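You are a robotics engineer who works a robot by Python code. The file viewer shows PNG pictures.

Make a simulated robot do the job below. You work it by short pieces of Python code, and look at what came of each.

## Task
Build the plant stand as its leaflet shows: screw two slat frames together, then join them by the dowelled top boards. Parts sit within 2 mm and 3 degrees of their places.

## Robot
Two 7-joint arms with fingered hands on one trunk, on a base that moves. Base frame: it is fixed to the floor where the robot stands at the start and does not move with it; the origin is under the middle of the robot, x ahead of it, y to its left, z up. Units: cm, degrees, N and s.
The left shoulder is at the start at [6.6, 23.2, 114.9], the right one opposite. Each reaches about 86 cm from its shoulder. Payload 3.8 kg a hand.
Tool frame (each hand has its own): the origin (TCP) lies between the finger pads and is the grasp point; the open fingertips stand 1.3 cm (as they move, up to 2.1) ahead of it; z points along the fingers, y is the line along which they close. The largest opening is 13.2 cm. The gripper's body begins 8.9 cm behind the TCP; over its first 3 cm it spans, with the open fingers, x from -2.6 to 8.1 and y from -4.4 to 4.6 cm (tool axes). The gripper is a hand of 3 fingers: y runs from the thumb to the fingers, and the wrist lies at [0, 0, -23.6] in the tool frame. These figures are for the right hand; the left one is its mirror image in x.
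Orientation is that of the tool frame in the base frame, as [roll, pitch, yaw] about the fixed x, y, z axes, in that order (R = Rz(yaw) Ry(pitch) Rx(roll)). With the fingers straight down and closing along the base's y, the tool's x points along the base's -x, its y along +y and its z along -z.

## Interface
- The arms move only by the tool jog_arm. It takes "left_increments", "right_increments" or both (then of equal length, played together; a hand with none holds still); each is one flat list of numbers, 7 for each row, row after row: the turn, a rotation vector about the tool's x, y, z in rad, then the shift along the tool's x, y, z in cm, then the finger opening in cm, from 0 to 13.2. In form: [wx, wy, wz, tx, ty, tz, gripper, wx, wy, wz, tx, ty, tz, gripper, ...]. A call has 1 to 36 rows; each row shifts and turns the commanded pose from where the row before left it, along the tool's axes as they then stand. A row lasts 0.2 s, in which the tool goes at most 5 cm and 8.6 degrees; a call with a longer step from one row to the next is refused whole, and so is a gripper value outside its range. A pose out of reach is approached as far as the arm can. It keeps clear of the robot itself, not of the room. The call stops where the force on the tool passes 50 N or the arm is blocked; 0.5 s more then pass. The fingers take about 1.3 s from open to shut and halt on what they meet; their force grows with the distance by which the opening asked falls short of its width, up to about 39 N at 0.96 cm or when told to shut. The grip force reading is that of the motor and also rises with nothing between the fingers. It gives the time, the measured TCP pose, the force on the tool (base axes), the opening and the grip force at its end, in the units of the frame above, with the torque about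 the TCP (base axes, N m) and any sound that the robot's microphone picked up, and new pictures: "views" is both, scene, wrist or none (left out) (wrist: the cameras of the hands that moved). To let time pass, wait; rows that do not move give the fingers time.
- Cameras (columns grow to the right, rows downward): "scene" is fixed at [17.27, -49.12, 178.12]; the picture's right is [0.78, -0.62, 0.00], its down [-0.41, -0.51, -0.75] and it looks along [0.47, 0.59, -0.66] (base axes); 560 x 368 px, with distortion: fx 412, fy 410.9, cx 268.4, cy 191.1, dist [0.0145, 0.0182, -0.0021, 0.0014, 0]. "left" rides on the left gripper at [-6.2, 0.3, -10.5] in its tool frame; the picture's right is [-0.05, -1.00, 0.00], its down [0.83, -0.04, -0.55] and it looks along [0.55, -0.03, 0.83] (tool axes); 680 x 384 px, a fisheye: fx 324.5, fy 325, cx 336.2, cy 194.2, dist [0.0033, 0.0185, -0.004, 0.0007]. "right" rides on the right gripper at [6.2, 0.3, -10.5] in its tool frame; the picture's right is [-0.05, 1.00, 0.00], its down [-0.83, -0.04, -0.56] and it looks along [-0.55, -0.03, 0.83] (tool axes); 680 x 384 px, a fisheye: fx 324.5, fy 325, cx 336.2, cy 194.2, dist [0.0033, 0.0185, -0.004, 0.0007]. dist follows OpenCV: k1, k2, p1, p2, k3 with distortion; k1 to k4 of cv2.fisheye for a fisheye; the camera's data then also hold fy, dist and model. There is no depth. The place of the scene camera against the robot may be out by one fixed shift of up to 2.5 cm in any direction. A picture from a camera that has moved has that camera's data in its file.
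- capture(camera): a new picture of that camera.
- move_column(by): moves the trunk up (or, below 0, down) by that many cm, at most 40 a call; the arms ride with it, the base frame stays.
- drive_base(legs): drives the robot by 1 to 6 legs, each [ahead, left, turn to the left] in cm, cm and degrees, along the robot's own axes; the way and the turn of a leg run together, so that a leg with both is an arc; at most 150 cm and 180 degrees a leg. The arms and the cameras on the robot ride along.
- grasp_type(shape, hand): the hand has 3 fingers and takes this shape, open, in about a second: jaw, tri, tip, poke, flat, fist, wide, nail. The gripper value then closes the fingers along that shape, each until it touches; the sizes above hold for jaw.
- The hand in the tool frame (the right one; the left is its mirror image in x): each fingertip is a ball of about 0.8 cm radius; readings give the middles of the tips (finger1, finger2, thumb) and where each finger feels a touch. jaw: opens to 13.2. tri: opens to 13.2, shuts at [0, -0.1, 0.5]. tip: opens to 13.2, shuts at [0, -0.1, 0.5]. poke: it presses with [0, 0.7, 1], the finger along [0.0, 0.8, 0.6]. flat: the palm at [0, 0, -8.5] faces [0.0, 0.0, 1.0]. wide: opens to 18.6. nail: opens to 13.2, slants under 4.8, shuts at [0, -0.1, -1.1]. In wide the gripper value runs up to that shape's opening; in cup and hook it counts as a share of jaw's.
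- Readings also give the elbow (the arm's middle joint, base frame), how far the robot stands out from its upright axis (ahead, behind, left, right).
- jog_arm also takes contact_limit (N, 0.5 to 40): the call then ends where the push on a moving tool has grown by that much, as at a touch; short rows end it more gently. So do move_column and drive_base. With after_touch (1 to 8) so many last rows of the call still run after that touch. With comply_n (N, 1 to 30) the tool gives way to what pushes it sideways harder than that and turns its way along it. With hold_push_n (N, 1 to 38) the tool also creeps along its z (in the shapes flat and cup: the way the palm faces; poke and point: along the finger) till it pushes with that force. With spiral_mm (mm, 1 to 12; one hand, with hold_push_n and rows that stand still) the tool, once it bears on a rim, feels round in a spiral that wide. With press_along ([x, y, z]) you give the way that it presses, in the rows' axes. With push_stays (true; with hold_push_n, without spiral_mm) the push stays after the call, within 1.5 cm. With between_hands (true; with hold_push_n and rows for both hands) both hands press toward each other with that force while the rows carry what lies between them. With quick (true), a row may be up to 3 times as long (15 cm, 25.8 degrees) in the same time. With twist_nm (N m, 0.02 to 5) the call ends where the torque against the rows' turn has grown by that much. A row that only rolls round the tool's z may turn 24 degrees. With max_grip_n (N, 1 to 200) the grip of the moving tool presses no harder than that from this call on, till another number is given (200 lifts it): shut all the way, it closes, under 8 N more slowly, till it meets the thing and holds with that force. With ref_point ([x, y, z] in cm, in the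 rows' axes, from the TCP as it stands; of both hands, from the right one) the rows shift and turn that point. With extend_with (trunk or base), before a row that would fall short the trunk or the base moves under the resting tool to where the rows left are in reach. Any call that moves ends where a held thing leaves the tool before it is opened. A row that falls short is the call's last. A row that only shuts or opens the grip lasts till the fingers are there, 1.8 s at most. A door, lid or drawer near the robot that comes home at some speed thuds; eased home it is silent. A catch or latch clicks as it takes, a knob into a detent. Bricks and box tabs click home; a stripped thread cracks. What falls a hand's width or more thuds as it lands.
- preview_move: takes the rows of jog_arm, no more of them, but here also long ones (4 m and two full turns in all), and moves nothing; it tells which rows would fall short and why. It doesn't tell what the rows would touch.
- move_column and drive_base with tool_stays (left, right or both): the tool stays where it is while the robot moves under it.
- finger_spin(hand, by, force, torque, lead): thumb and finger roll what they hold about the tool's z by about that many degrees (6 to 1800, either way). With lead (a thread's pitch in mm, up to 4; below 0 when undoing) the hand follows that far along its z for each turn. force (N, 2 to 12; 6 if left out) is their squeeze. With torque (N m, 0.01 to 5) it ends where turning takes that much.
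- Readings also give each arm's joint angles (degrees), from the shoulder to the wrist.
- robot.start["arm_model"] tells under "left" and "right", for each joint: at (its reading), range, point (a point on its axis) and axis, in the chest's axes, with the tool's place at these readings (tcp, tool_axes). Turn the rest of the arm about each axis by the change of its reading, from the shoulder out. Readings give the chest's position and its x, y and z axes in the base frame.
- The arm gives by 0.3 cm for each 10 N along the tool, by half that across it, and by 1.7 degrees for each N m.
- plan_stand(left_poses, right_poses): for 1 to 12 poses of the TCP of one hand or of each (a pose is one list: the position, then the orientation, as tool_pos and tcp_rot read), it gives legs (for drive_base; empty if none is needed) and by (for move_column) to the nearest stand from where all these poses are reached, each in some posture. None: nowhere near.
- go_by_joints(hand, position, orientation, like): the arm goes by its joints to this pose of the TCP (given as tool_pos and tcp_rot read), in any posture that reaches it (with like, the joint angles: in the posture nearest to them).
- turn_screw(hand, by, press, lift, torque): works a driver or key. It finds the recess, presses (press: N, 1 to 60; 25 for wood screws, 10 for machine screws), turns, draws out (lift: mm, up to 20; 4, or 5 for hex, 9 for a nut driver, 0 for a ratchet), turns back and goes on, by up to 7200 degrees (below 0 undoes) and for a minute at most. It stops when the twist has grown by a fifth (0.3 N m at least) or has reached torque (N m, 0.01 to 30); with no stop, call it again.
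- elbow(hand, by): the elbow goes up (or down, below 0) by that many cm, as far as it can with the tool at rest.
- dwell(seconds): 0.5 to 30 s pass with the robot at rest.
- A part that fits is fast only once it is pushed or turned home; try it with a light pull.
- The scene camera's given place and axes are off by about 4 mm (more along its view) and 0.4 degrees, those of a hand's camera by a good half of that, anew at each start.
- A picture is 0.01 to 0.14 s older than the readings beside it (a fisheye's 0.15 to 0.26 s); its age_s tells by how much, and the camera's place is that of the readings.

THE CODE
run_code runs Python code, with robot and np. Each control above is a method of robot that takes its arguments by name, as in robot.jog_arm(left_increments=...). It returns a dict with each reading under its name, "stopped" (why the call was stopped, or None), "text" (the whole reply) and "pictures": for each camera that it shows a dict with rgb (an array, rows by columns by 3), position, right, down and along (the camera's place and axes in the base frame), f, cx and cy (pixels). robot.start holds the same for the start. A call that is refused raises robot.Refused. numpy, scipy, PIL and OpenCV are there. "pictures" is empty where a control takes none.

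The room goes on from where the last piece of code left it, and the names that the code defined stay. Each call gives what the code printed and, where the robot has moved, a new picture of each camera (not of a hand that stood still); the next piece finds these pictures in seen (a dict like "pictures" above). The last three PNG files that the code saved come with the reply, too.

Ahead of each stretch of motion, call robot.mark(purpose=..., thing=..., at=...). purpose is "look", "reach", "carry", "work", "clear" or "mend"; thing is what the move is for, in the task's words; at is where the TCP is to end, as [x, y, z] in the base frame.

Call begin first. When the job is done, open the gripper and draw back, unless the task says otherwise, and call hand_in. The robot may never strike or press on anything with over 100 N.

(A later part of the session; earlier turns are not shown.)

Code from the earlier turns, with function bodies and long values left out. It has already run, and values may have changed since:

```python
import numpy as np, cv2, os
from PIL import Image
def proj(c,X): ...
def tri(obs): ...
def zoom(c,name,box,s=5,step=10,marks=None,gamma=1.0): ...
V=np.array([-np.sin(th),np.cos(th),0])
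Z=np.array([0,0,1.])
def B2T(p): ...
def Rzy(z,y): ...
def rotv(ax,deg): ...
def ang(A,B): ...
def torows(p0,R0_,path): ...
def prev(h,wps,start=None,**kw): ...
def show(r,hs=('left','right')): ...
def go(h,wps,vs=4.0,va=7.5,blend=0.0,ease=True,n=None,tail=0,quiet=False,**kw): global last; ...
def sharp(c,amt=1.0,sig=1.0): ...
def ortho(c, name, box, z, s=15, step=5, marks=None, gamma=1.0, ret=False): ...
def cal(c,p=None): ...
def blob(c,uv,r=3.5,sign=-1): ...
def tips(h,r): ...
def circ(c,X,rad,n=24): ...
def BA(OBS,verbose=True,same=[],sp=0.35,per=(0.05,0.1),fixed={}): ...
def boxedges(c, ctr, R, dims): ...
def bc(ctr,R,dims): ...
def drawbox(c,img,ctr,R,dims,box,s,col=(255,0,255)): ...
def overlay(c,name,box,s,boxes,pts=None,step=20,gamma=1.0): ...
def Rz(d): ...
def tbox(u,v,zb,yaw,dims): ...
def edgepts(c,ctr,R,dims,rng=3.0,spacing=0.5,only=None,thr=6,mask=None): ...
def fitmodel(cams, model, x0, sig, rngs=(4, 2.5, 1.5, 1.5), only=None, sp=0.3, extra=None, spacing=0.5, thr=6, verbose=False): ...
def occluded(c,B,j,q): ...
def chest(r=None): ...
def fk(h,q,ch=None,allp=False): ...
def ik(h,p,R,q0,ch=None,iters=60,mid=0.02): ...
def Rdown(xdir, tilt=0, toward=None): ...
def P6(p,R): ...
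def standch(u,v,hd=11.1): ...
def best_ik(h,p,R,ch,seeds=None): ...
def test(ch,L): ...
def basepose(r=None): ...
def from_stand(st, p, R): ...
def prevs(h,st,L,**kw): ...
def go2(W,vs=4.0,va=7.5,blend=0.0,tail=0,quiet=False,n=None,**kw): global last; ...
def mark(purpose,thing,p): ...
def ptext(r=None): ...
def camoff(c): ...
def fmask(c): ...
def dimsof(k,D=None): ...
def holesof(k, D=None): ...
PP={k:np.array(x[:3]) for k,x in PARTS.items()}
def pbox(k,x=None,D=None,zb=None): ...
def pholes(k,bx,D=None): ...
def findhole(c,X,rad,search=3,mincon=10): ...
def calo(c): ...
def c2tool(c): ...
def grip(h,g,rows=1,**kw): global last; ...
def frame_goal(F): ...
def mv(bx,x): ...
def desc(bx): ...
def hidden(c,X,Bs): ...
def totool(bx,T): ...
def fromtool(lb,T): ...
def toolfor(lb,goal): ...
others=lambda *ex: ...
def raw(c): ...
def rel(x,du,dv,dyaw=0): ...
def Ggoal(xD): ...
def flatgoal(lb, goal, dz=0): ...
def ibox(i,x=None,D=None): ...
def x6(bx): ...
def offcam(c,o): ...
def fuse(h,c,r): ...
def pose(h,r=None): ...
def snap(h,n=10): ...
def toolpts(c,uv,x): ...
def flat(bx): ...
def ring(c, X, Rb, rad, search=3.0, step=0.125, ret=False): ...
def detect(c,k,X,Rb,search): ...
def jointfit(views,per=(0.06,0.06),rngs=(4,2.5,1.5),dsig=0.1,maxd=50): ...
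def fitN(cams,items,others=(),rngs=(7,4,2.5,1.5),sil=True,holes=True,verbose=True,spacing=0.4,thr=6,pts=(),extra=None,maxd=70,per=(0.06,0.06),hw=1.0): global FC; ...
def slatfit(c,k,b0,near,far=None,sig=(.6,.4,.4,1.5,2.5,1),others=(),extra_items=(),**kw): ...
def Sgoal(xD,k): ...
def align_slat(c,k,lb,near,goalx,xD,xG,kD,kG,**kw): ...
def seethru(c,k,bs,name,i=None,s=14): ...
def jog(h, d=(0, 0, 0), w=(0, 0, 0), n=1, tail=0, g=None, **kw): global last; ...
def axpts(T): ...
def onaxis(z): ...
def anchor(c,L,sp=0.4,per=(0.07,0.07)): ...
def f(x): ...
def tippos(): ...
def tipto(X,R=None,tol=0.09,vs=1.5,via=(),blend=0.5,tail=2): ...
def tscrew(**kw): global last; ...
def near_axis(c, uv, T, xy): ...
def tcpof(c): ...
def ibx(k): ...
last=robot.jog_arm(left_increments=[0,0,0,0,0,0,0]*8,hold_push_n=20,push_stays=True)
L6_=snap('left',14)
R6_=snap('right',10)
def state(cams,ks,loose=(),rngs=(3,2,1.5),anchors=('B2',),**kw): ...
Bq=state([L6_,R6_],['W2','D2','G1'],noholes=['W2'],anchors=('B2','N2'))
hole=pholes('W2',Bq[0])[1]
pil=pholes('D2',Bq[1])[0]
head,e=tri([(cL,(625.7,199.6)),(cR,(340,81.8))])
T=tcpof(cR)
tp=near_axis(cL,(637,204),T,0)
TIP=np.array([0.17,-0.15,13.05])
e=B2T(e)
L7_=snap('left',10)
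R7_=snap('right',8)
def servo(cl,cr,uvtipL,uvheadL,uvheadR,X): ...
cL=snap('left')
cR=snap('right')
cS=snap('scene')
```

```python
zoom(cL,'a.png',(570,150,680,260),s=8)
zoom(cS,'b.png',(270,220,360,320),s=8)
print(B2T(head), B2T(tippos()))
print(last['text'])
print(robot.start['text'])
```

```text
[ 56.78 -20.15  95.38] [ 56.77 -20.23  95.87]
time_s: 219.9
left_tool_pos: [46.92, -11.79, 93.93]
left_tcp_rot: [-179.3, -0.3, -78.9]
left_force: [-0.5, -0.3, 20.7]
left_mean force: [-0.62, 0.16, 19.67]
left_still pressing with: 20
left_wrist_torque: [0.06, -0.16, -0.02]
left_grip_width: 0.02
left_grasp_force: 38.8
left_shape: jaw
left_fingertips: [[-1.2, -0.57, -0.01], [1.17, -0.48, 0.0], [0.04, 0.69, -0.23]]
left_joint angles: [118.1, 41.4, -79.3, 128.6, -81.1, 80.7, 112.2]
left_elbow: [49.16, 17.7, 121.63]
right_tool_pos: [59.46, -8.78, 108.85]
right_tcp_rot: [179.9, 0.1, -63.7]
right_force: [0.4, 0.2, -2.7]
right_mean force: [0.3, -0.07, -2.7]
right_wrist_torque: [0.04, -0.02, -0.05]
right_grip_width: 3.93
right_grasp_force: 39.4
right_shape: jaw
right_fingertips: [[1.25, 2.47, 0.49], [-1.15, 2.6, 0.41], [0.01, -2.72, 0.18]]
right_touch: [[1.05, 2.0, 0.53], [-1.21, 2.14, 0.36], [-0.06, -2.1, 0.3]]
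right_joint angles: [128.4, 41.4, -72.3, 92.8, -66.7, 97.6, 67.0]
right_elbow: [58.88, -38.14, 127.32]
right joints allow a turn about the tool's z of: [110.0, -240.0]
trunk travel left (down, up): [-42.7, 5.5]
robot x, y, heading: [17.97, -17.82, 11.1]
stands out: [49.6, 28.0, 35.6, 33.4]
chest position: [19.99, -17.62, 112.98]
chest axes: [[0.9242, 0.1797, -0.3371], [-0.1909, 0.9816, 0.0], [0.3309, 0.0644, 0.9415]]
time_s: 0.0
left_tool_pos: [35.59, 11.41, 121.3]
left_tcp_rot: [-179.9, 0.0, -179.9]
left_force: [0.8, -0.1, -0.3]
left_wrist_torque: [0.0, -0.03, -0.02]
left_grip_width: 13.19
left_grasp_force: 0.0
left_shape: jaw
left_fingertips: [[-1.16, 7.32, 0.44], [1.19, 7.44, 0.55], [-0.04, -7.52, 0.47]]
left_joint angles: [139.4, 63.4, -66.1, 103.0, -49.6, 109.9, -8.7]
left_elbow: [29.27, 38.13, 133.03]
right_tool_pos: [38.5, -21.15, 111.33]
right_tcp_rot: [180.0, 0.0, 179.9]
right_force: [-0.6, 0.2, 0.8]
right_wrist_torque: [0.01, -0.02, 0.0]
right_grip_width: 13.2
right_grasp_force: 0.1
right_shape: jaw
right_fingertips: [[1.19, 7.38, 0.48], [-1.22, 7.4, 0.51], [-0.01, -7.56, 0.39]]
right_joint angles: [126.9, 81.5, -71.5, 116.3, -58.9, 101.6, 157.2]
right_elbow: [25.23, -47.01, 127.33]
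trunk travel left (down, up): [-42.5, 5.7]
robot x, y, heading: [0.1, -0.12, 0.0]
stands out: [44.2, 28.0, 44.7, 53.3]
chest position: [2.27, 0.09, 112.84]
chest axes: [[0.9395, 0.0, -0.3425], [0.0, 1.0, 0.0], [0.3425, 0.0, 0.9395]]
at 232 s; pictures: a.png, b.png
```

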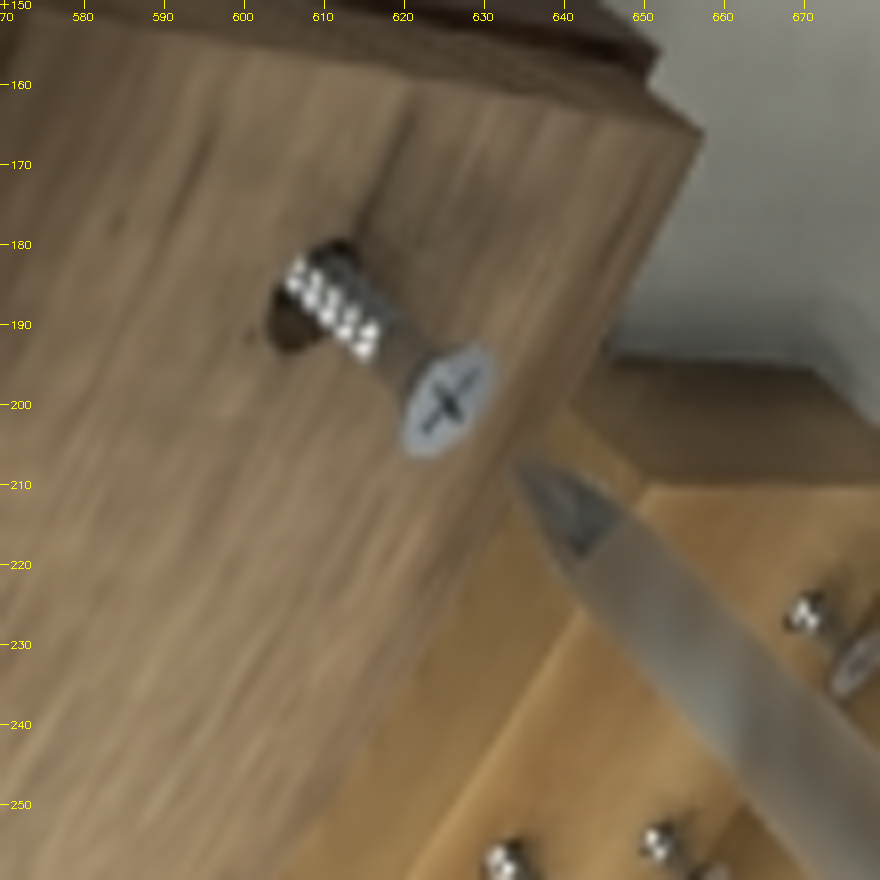

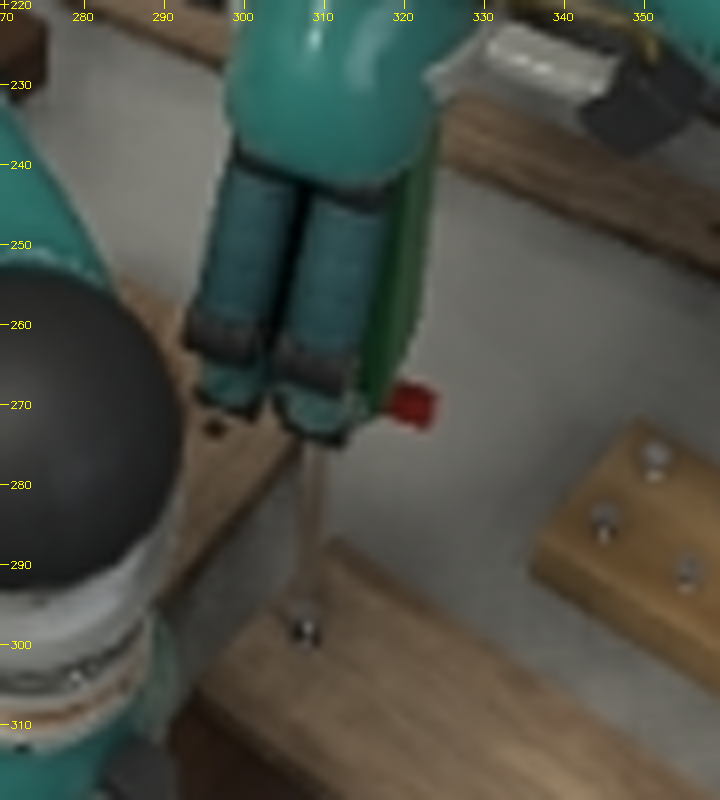

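```python
p,R=pose('right')
mark('work','screw (set the bit in its recess)',p-Z*1.0)
e=B2T(head-tippos()); print(e)
jog('right',(0,0.05,-1.3),n=9,tail=2,contact_limit=4); ptext()
print('tip',B2T(tippos()), last['right_wrist_torque'])
cL=snap('left',5); zoom(cL,'a.png',(570,150,680,260),s=8)
```

```text
[ 0.01  0.08 -0.49]
STOPPED stopped in row 8 (right hand): the force on the tool changed by as much as was asked; the commanded pose now lies on the row's line, as far along as the tool got
right T [ 56.69 -20.1  108.32] rot [179.9, 0.0, -63.7] F [0.1, 1.3, -3.5] w 3.93 gf 38.6 J [127.8, 41.4, -72.6, 93.6, -67.3, 96.9, 67.3]
right_touch: [[1.07, 2.1, 0.47], [-1.1, 2.15, 0.37], [-0.03, -2.09, 0.29]]
stopped in row 8 (right hand): the force on the tool changed by as much as was asked; the commanded pose now lies on the row's line, as far along as the tool got
tip [ 56.83 -20.22  95.24] [-0.01, -0.04, 0.04]
at 237 s; pictures: scene, right, a.png
```

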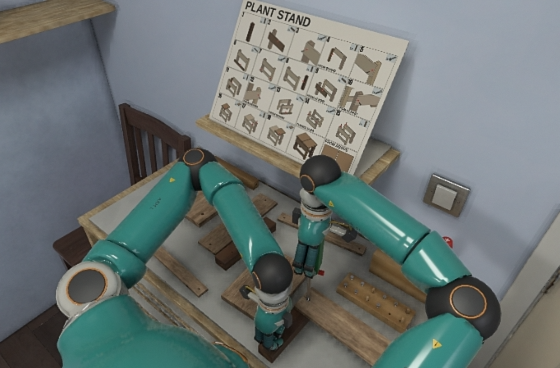

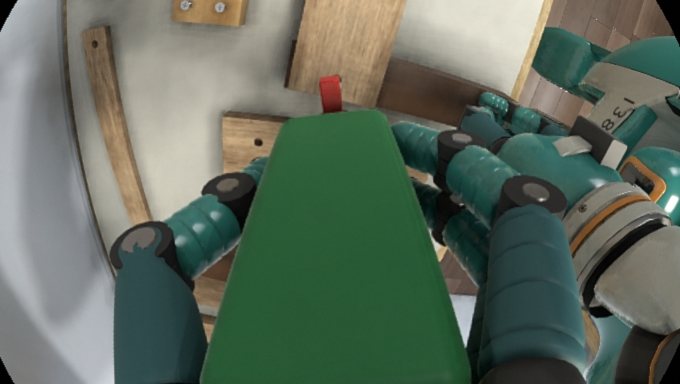

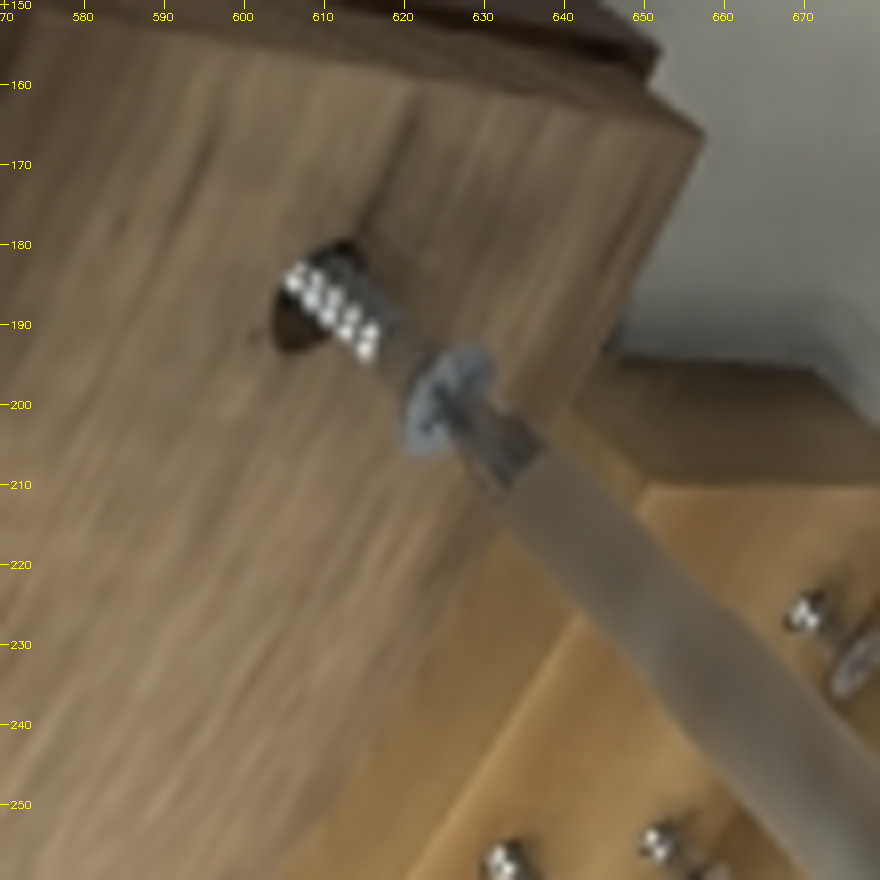

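```python
p,R=pose('right')
mark('work','screw (drive it in)',p-Z*0.8)
def rd(): 
    print('t',last['time_s'],'z',last['right_tool_pos'][2],'F',last['right_force'],'M',last['right_wrist_torque'],last.get('sound'),last['stopped'], [l for l in last['text'].split('\n') if 'sound' in l or 'hear' in l])
last=robot.jog_arm(right_increments=[0,0,0,0,0,0.2,0]*4); rd()
ims=[]
for i in range(4):
    c=robot.capture(camera='left')['pictures']['left']; ims.append(cv2.resize(c['rgb'][170:230,595:655],None,fx=6,fy=6,interpolation=cv2.INTER_CUBIC))
Image.fromarray(np.hstack(ims)).save('a.png')
print(last['text'])
```

```text
t 240.0 z 108.08 F [1.2, -1.1, 8.2] M [-0.01, -0.14, 0.09] None None []
time_s: 240.0
left_tool_pos: [46.89, -11.76, 93.76]
left_tcp_rot: [-179.2, -0.4, -78.8]
left_force: [-0.4, 0.3, 20.3]
left_still pressing with: 20
left_wrist_torque: [0.11, -0.2, 0.01]
left_grip_width: 0.02
left_grasp_force: 39.5
left_shape: jaw
left_fingertips: [[-1.2, -0.57, -0.01], [1.19, -0.58, -0.01], [0.04, 0.69, -0.23]]
left_joint angles: [118.0, 41.4, -79.3, 128.6, -81.2, 80.7, 112.1]
left_elbow: [49.16, 17.7, 121.63]
right_tool_pos: [59.32, -8.82, 108.08]
right_tcp_rot: [-179.9, 0.1, -63.6]
right_force: [1.2, -1.1, 8.2]
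right_wrist_torque: [-0.01, -0.14, 0.09]
right_grip_width: 3.94
right_grasp_force: 39.7
right_shape: jaw
right_fingertips: [[1.25, 2.47, 0.49], [-1.15, 2.6, 0.41], [0.01, -2.72, 0.18]]
right_touch: [[1.12, 2.01, 0.49], [-1.14, 2.08, 0.38], [-0.01, -2.04, 0.21]]
right_joint angles: [127.5, 41.5, -72.6, 94.3, -67.7, 96.4, 67.7]
right_elbow: [58.91, -38.52, 127.1]
right joints allow a turn about the tool's z of: [110.0, -220.0]
trunk travel left (down, up): [-42.7, 5.5]
robot x, y, heading: [17.97, -17.82, 11.1]
stands out: [49.4, 28.0, 35.7, 33.5]
chest position: [19.94, -17.64, 112.99]
chest axes: [[0.9244, 0.1798, -0.3363], [-0.1909, 0.9816, 0.0], [0.3301, 0.0642, 0.9418]]
at 240 s; pictures: scene, right, a.png
```

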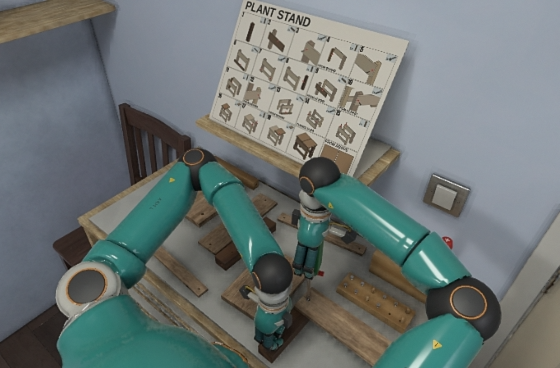

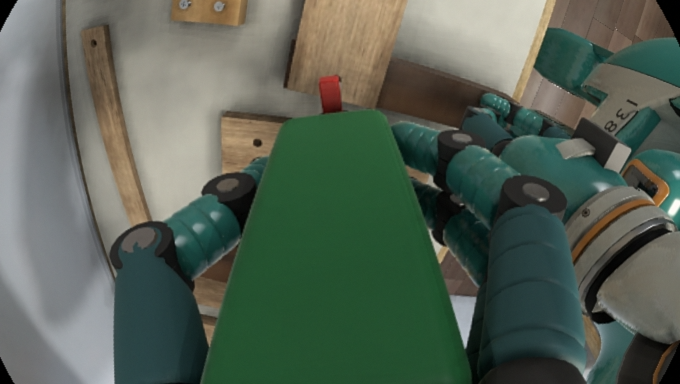

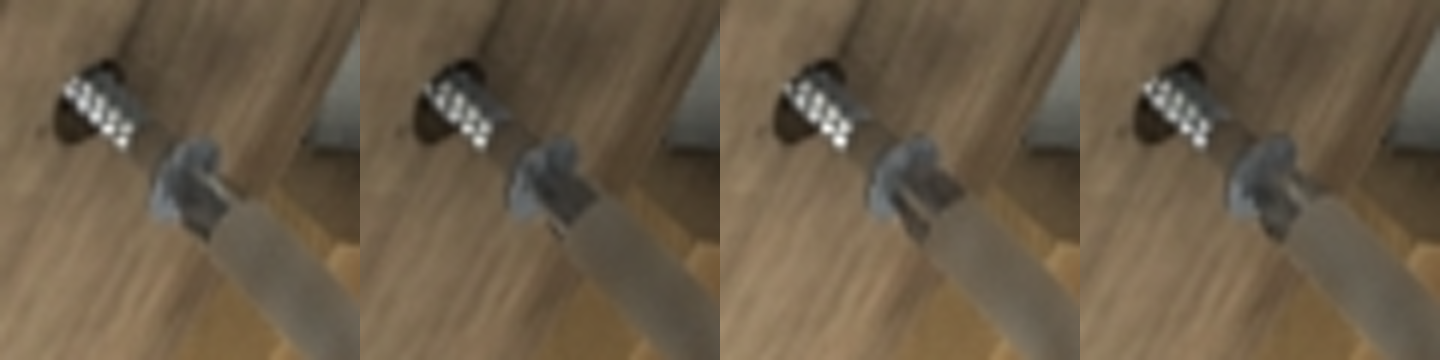

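```python
ims=[];ts=[]
for i in range(12):
    r=robot.capture(camera='left'); c=r['pictures']['left']; ims.append(cv2.resize(c['rgb'][170:230,595:655],None,fx=6,fy=6,interpolation=cv2.INTER_CUBIC)); ts.append((r.get('time_s'),c.get('age_s')))
print(ts); print(r['text'])
Image.fromarray(np.vstack([np.hstack(ims[i:i+4]) for i in (0,4,8)])).save('a.png')
```

```text
[(None, 0.218), (None, 0.209), (None, 0.199), (None, 0.212), (None, 0.202), (None, 0.226), (None, 0.206), (None, 0.196), (None, 0.219), (None, 0.223), (None, 0.213), (None, 0.203)]
taken
at 244 s; pictures: a.png
```

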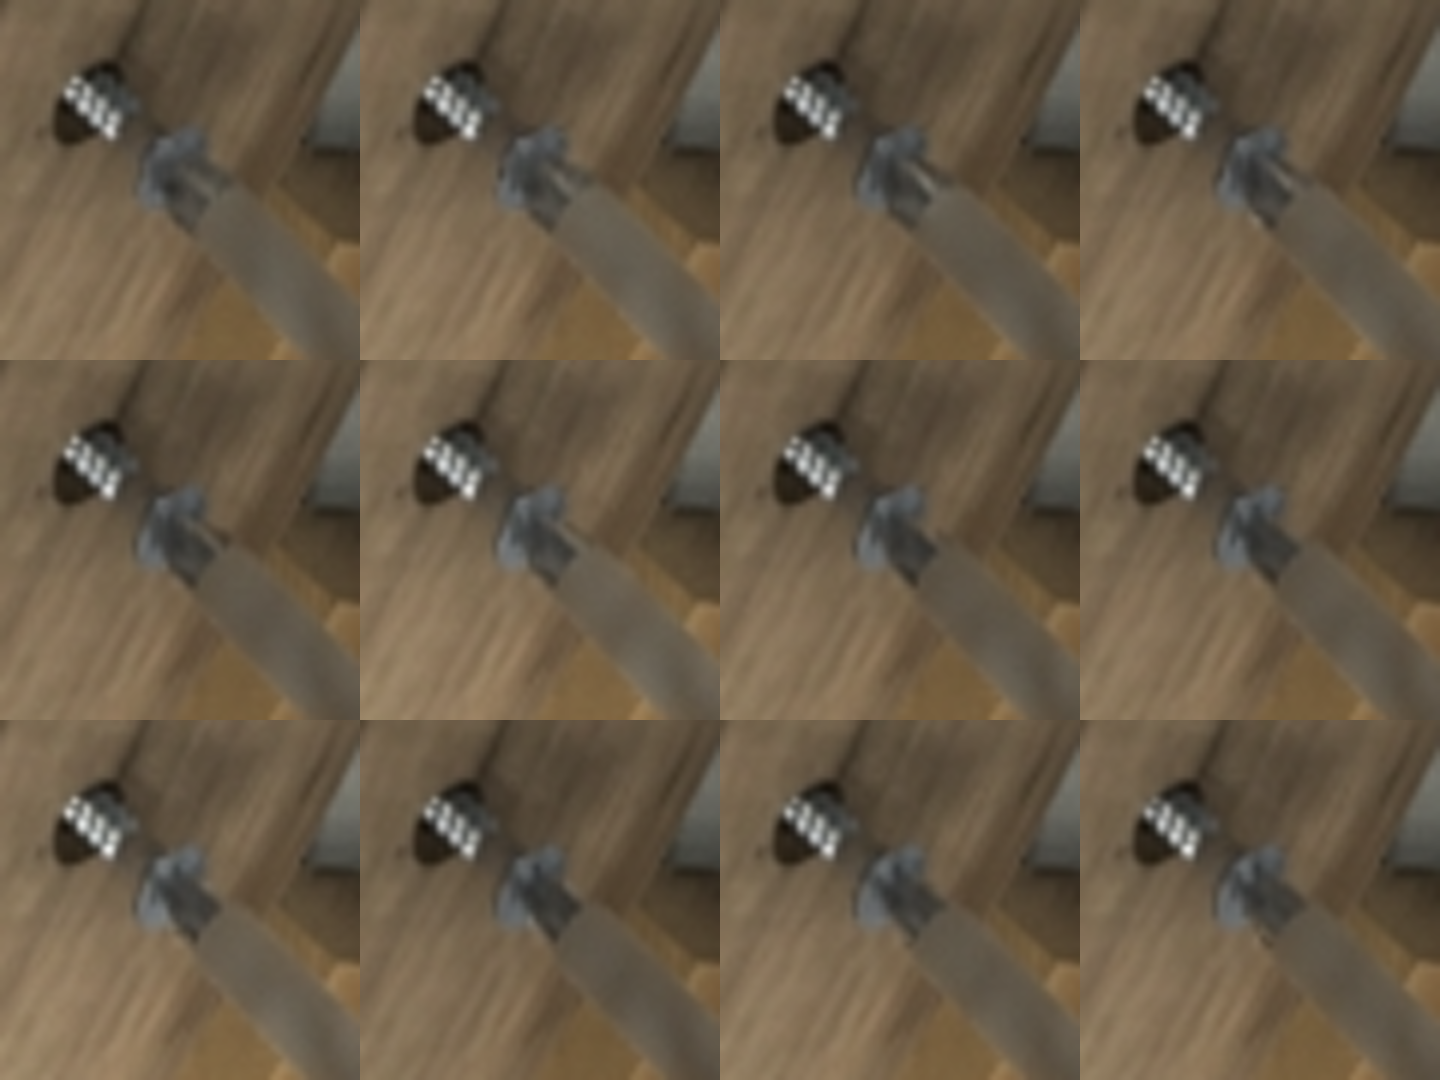

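```python
print(last['time_s'])
cL=snap('left',8);cR=snap('right',8);cS=snap('scene',8)
PP0={k:v.copy() for k,v in PP.items()}
B=state([cL,cR,cS],['W2','D2','G1'],noholes=('W2','D2','G1'))
overlay(FC[0],'a.png',(240,60,680,384),3,B)
overlay(FC[1],'b.png',(260,0,520,140),5,B)
overlay(FC[2],'c.png',(240,260,420,368),6,B)
print(B2T(pholes('W2',B[0])),B2T(pholes('D2',B[1])),B2T(pholes('G1',B[2])))
```

```text
240.0
fit n 471 med 0.16 inl 0.96 holes [[-0.2, -0.2]] cam [-0.07  0.02 -0.02  0.02 -0.02  0.02 -0.07 -0.04  0.07  0.01 -0.01 -0.03 -0.02  0.01 -0.   -0.   -0.01  0.  ]
  W2* ctr [ 56.62 -32.1   93.63] rpy [  0.    -0.   -91.23] moved [ 0.03 -0.02  0.   -0.   -0.   -0.02]
  D2* ctr [ 50.84 -20.56  91.68] rpy [-0.    0.   -0.19] moved [ 0.03 -0.   -0.01 -0.    0.   -0.05]
  G1* ctr [ 50.52 -44.32  91.68] rpy [0.   0.   0.24] moved [ 0.02 -0.15  0.01  0.    0.    0.11]
  B2 ctr [55.78 -8.53 91.08] rpy [-0.   -0.    4.05] moved [ 0.02 -0.01  0.   -0.   -0.   -0.01]
[[ 56.37 -43.9   94.07]
 [ 56.87 -20.31  94.07]] [[ 56.83 -20.12  93.17]
 [ 45.39 -20.09  93.17]] [[ 56.51 -44.11  93.14]
 [ 45.07 -44.16  93.14]]
at 250 s; pictures: a.png, b.png, c.png
```

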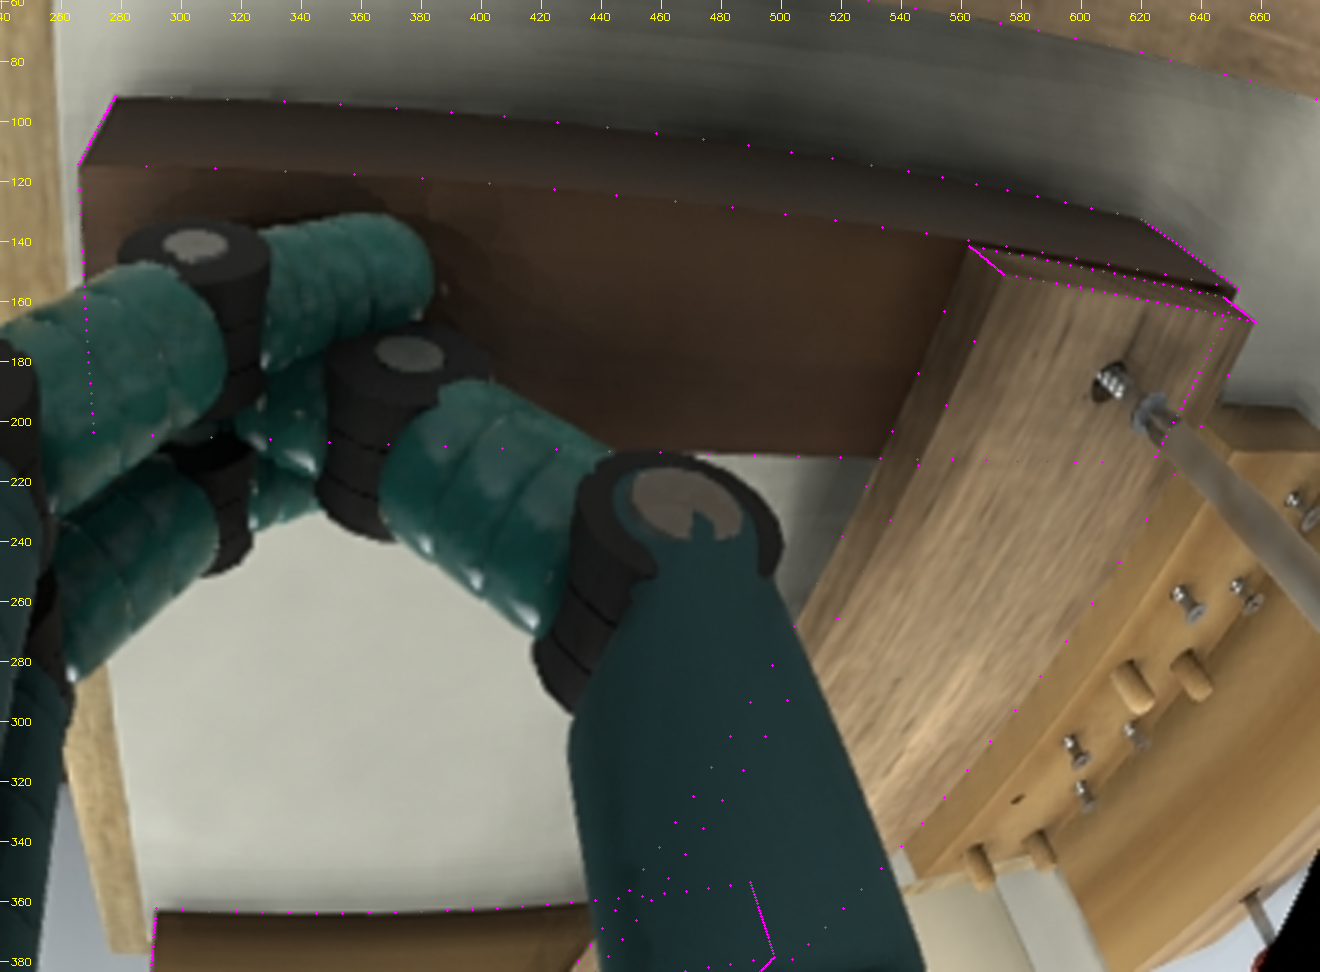

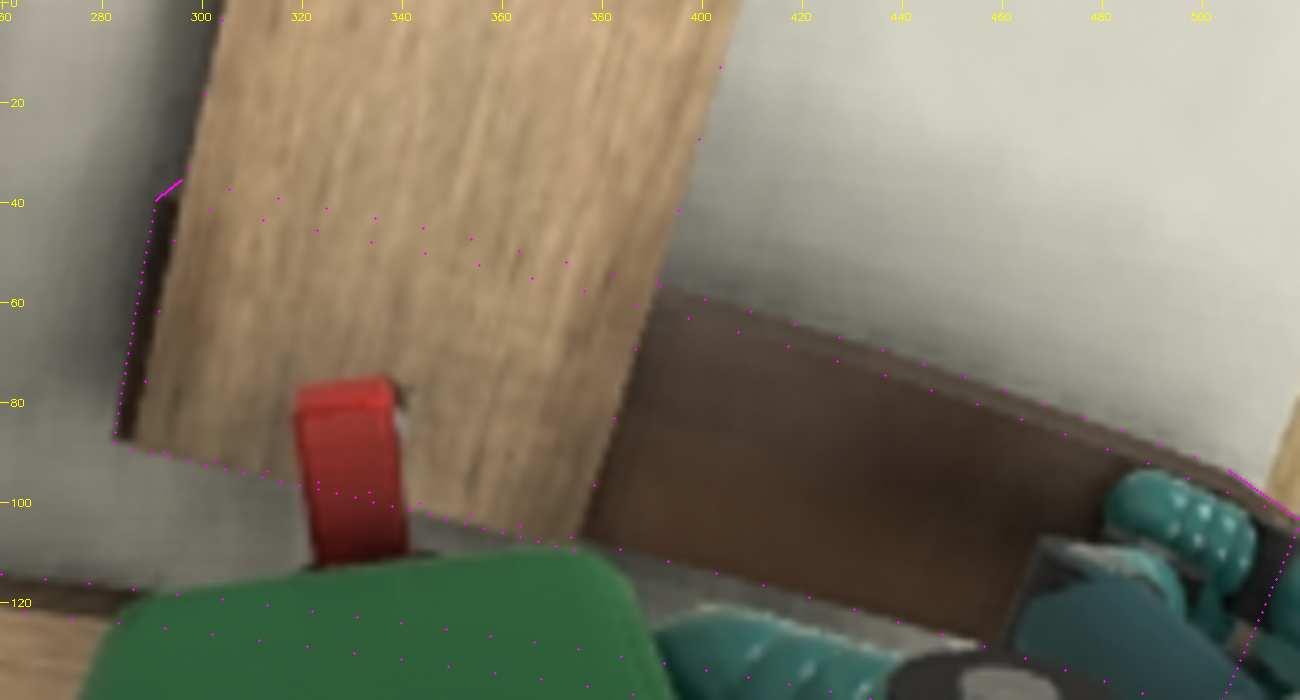

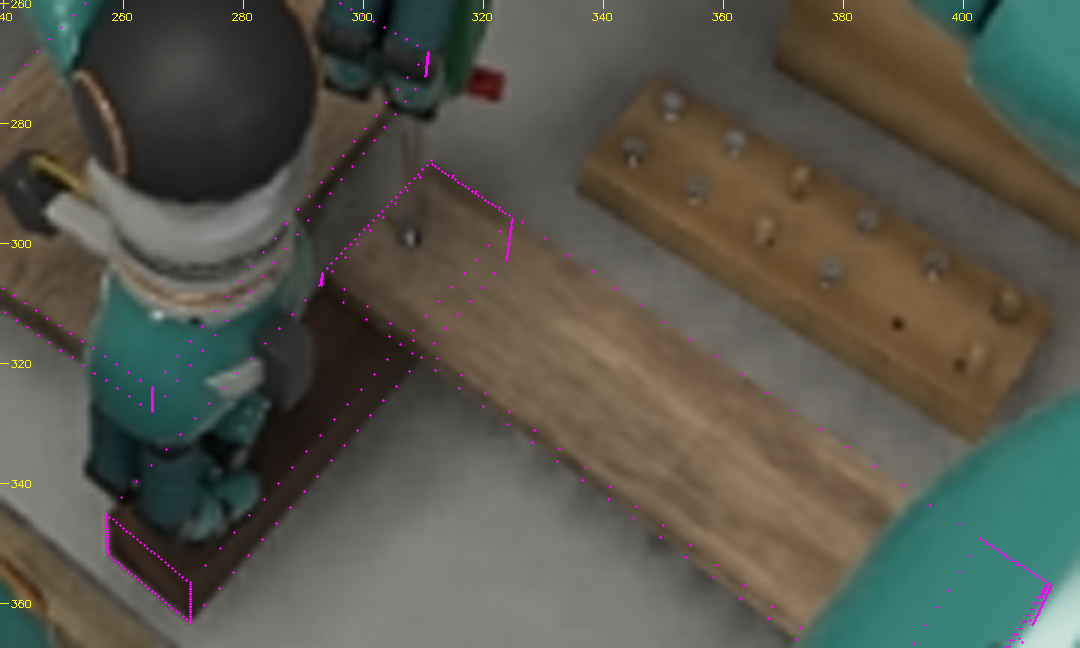

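```python
p,R=pose('left')
mark('mend','dark leg (square it to the slat)',p+V*0.25)
d=R.T@(V*0.33)
last=robot.jog_arm(left_increments=[0,0,0,0,0,-0.15,0]*3+[0,0,0,float(d[0]/3),float(d[1]/3),0,0]*3+[0,0,0,0,0,0,0]*2,hold_push_n=5); show(last); ptext()
cL=snap('left',6);cR=snap('right',6);cS=snap('scene',6)
B=state([cL,cR,cS],['W2','D2','G1'],noholes=('W2','D2','G1'))
print(B2T(pholes('W2',B[0])),B2T(pholes('D2',B[1])),B2T(pholes('G1',B[2])))
zoom(cL,'a.png',(570,150,680,260),s=8)
```

```text
left T [ 43.76 -20.17  94.02] rot [-179.9, -0.1, -79.0] F [0.6, -0.5, 4.0] w 0.02 gf 38.9 J [118.0, 42.0, -79.0, 128.7, -80.2, 81.0, 111.5]
right T [ 56.68 -20.05 107.84] rot [-180.0, 0.1, -63.5] F [0.4, 1.5, 3.7] w 3.94 gf 38.8 J [127.3, 41.5, -72.6, 94.5, -67.7, 96.3, 67.7]
right_touch: [[1.11, 2.07, 0.56], [-1.18, 2.15, 0.41], [-0.04, -2.11, 0.16]]
fit n 457 med 0.14 inl 0.99 holes [[-0.2, -1.8], [-0.2, -0.1]] cam [-0.07  0.01  0.02  0.01 -0.02  0.01 -0.05 -0.02  0.03  0.   -0.01 -0.02 -0.02 -0.   -0.   -0.   -0.01  0.  ]
  W2* ctr [ 56.63 -32.12  93.62] rpy [  0.    -0.   -91.26] moved [ 0.01 -0.02 -0.   -0.   -0.   -0.03]
  D2* ctr [ 50.84 -20.55  91.69] rpy [-0.    0.   -0.53] moved [-0.01  0.01 -0.01 -0.    0.   -0.35]
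  G1* ctr [ 50.49 -44.43  91.68] rpy [0.   0.   0.45] moved [-0.03 -0.11  0.    0.    0.    0.21]
  B2 ctr [55.79 -8.53 91.08] rpy [0.   0.   4.06] moved [ 0.03 -0.01  0.   -0.    0.   -0.  ]
[[ 56.37 -43.91  94.06]
 [ 56.89 -20.32  94.06]] [[ 56.83 -20.15  93.17]
 [ 45.39 -20.05  93.17]] [[ 56.47 -44.19  93.14]
 [ 45.03 -44.28  93.14]]
at 256 s; pictures: scene, left, a.png
```

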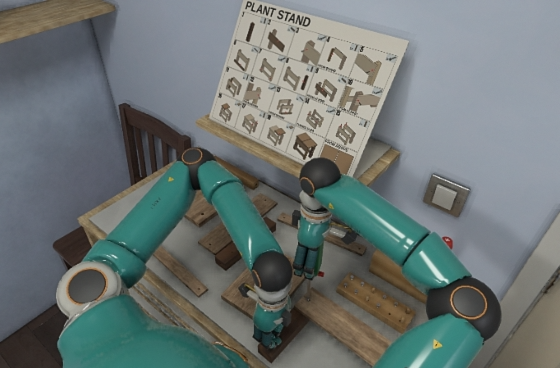

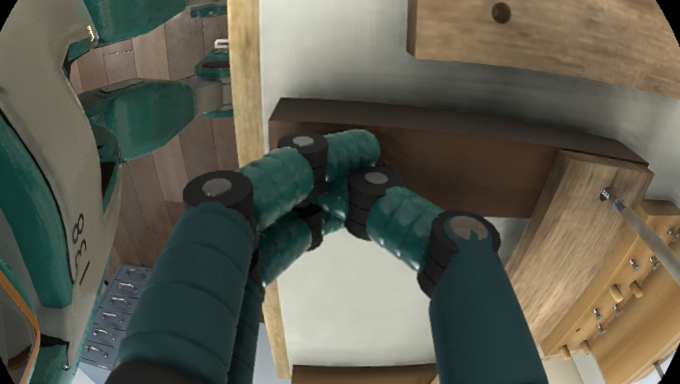

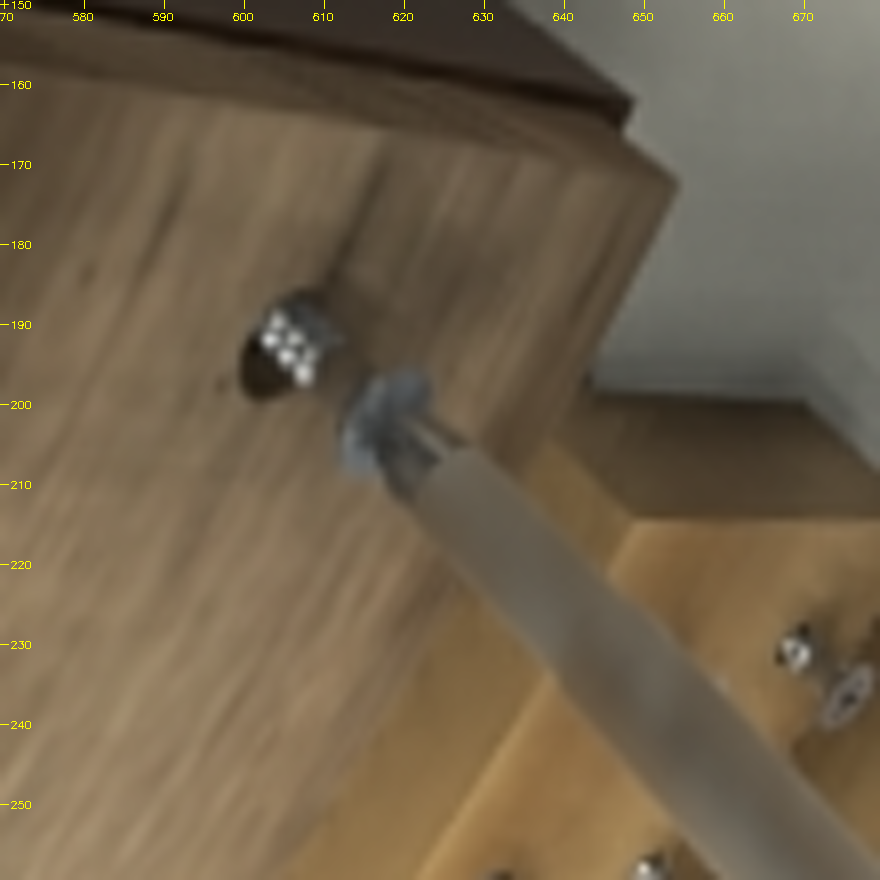

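```python
PP['G1']=PP0['G1'].copy()
p,R=pose('left')
mark('mend','dark leg (square it to the slat)',p+V*0.25)
d=R.T@(V*0.28)
last=robot.jog_arm(left_increments=[0,0,0,0,0,0.06,0]*2+[0,0,0,float(d[0]/3),float(d[1]/3),0,0]*3+[0,0,0,0,0,0,0]*2,hold_push_n=8); show(last,('left',))
cL=snap('left',6);cR=snap('right',6);cS=snap('scene',6)
B=state([cL,cR,cS],['W2','D2'],noholes=('W2','D2'))
print(B2T(pholes('W2',B[0])),B2T(pholes('D2',B[1])))
```

```text
left T [ 43.58 -20.06  94.03] rot [-179.8, -0.2, -79.0] F [0.0, -3.0, 7.1] w 0.02 gf 38.9 J [117.8, 42.4, -79.0, 129.2, -80.4, 81.0, 111.4]
fit n 412 med 0.14 inl 0.99 holes [[-0.1, -1.5], [-0.1, -0.2]] cam [ 0.   -0.    0.05  0.01 -0.03 -0.   -0.03 -0.02  0.04  0.01 -0.   -0.   -0.02  0.01 -0.   -0.   -0.01  0.  ]
  W2* ctr [ 56.6  -32.16  93.63] rpy [  0.     0.   -91.27] moved [-0.03 -0.04  0.01  0.   -0.   -0.01]
  D2* ctr [ 50.8  -20.53  91.68] rpy [ 0.    0.   -1.04] moved [-0.04  0.02 -0.01  0.    0.   -0.51]
  B2 ctr [55.78 -8.53 91.08] rpy [-0.   -0.    4.06] moved [ 0.02 -0.01  0.   -0.   -0.   -0.  ]
[[ 56.33 -43.95  94.07]
 [ 56.86 -20.36  94.07]] [[ 56.8  -20.18  93.17]
 [ 45.35 -19.97  93.17]]
at 263 s; pictures: scene
```

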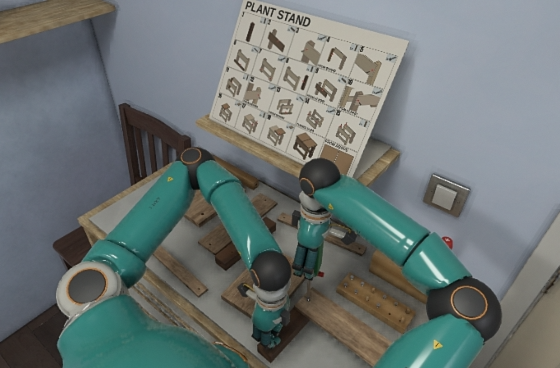

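```python
pl,_=pose('left'); mark('work','dark leg (hold it down)',pl)
last=robot.jog_arm(left_increments=[0,0,0,0,0,0.1,0]*3+[0,0,0,0,0,0,0]*2,hold_push_n=20,push_stays=True); show(last,('left',))
p,R=pose('right'); mark('work','screw (drive it in)',p-Z*0.9)
last=robot.jog_arm(right_increments=[0,0,0,0,0,0.25,0]+[0,0,0,0,0,0.13,0]*5); rd()
cL=snap('left',6); zoom(cL,'a.png',(570,150,680,260),s=8)
```

```text
left T [ 43.64 -20.07  93.97] rot [-179.6, -0.1, -79.0] F [-3.8, -1.0, 19.3] w 0.02 gf 39.0 J [117.7, 42.4, -79.1, 129.4, -80.8, 80.9, 111.8]
t 268.1 z 107.41 F [1.0, -0.2, 16.5] M [-0.09, -0.09, 0.21] None None []
at 269 s; pictures: scene, right, a.png
```

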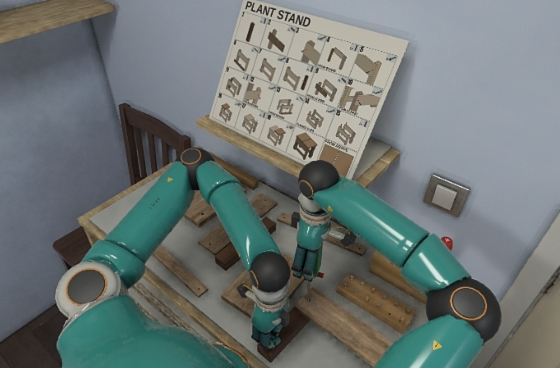

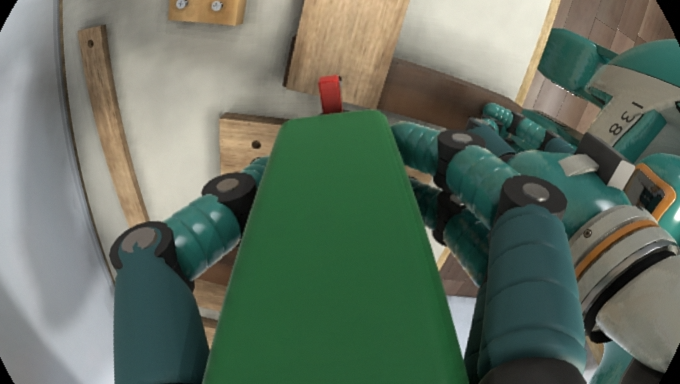

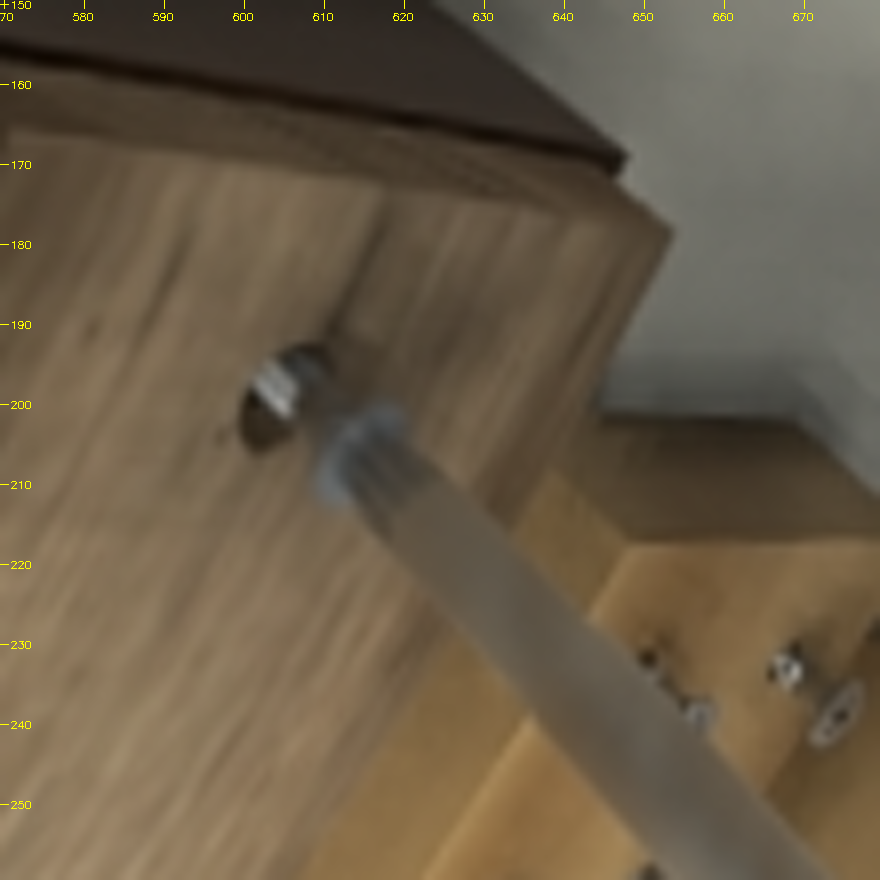

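```python
import time
time.sleep(1.0)
cL=snap('left',8);cR=snap('right',6);cS=snap('scene',6); zoom(cL,'a.png',(570,150,680,260),s=8)
B=state([cL,cR,cS],['W2','D2'],noholes=('W2','D2'))
print(B2T(pholes('W2',B[0])),B2T(pholes('D2',B[1])))
print(B2T(tippos()))
```

```text
fit n 404 med 0.16 inl 0.98 holes [[-0.1, -1.9], [-0.2, -0.4]] cam [-0.07 -0.06  0.03  0.02 -0.02 -0.06 -0.04 -0.02  0.09 -0.01 -0.02  0.02 -0.01  0.   -0.   -0.   -0.01  0.  ]
  W2* ctr [ 56.61 -32.23  93.63] rpy [  0.     0.   -91.49] moved [ 0.01 -0.07  0.01  0.   -0.   -0.22]
  D2* ctr [ 50.85 -20.56  91.69] rpy [-0.   -0.   -1.57] moved [ 0.04 -0.04 -0.01 -0.   -0.   -0.53]
  B2 ctr [55.79 -8.56 91.08] rpy [-0.   -0.    4.05] moved [ 0.03 -0.04  0.   -0.   -0.   -0.01]
[[ 56.3  -44.02  94.07]
 [ 56.92 -20.44  94.07]] [[ 56.84 -20.27  93.17]
 [ 45.4  -19.96  93.17]]
[ 56.77 -20.1   94.24]
at 276 s; pictures: a.png
```

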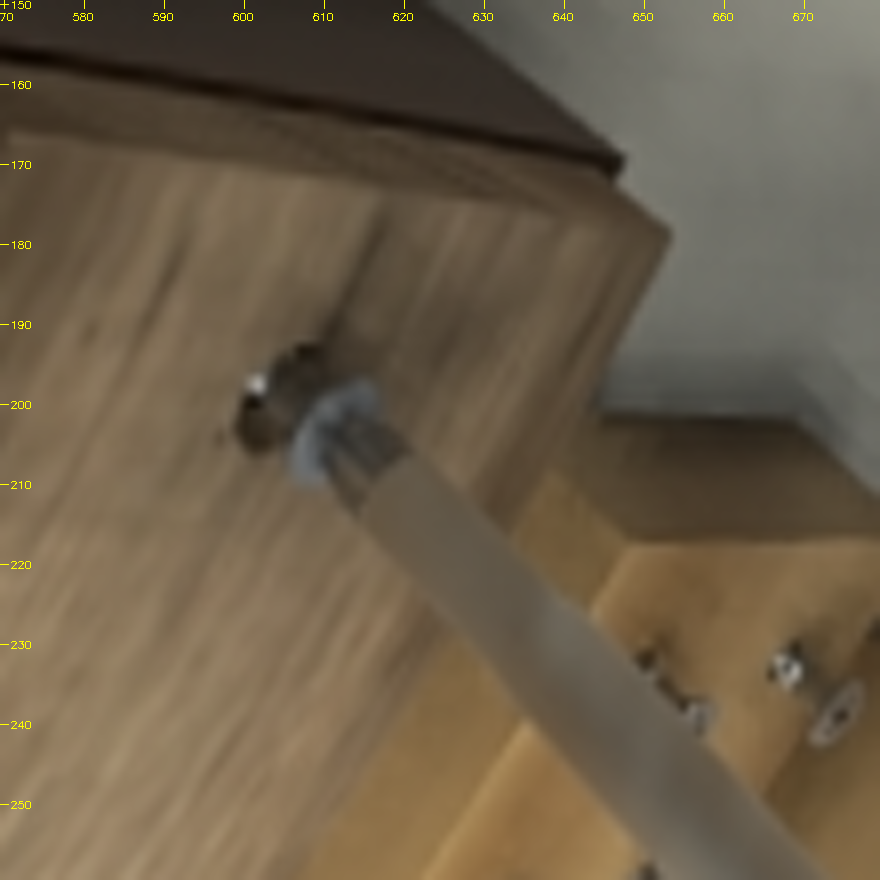

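```python
p,R=pose('right'); mark('work','screw (tighten it)',p-Z*0.5)
last=robot.jog_arm(right_increments=[0,0,0,0,0,-0.45,0]*2); rd()
print(B2T(tippos()))
tscrew(by=7200,press=25,lift=4)
cL=snap('left',6); zoom(cL,'a.png',(570,150,680,260),s=8)
```

```text
t 278.7 z 107.65 F [0.2, 0.1, -3.2] M [0.01, 0.06, 0.0] None None []
[ 56.67 -20.2   94.55]
STOPPED the driver has come to a stand: the screw is home, or wants a harder push
right T [ 56.36 -20.42 106.82] rot [-177.0, 1.4, -62.4] F [-0.8, -0.5, -2.6] w 4.01 gf 39.7 J [125.0, 43.8, -71.0, 100.0, -70.9, 93.8, 69.1]
right_touch: [[1.13, 1.94, 0.47], [-1.2, 2.15, 0.35], [0.07, -2.1, 0.22]]
turned: 0.0
stopped: the driver has come to a stand: the screw is home, or wants a harder push
took 60.1 tip [ 57.05 -20.02  93.72]
at 340 s; pictures: scene, right, a.png
```

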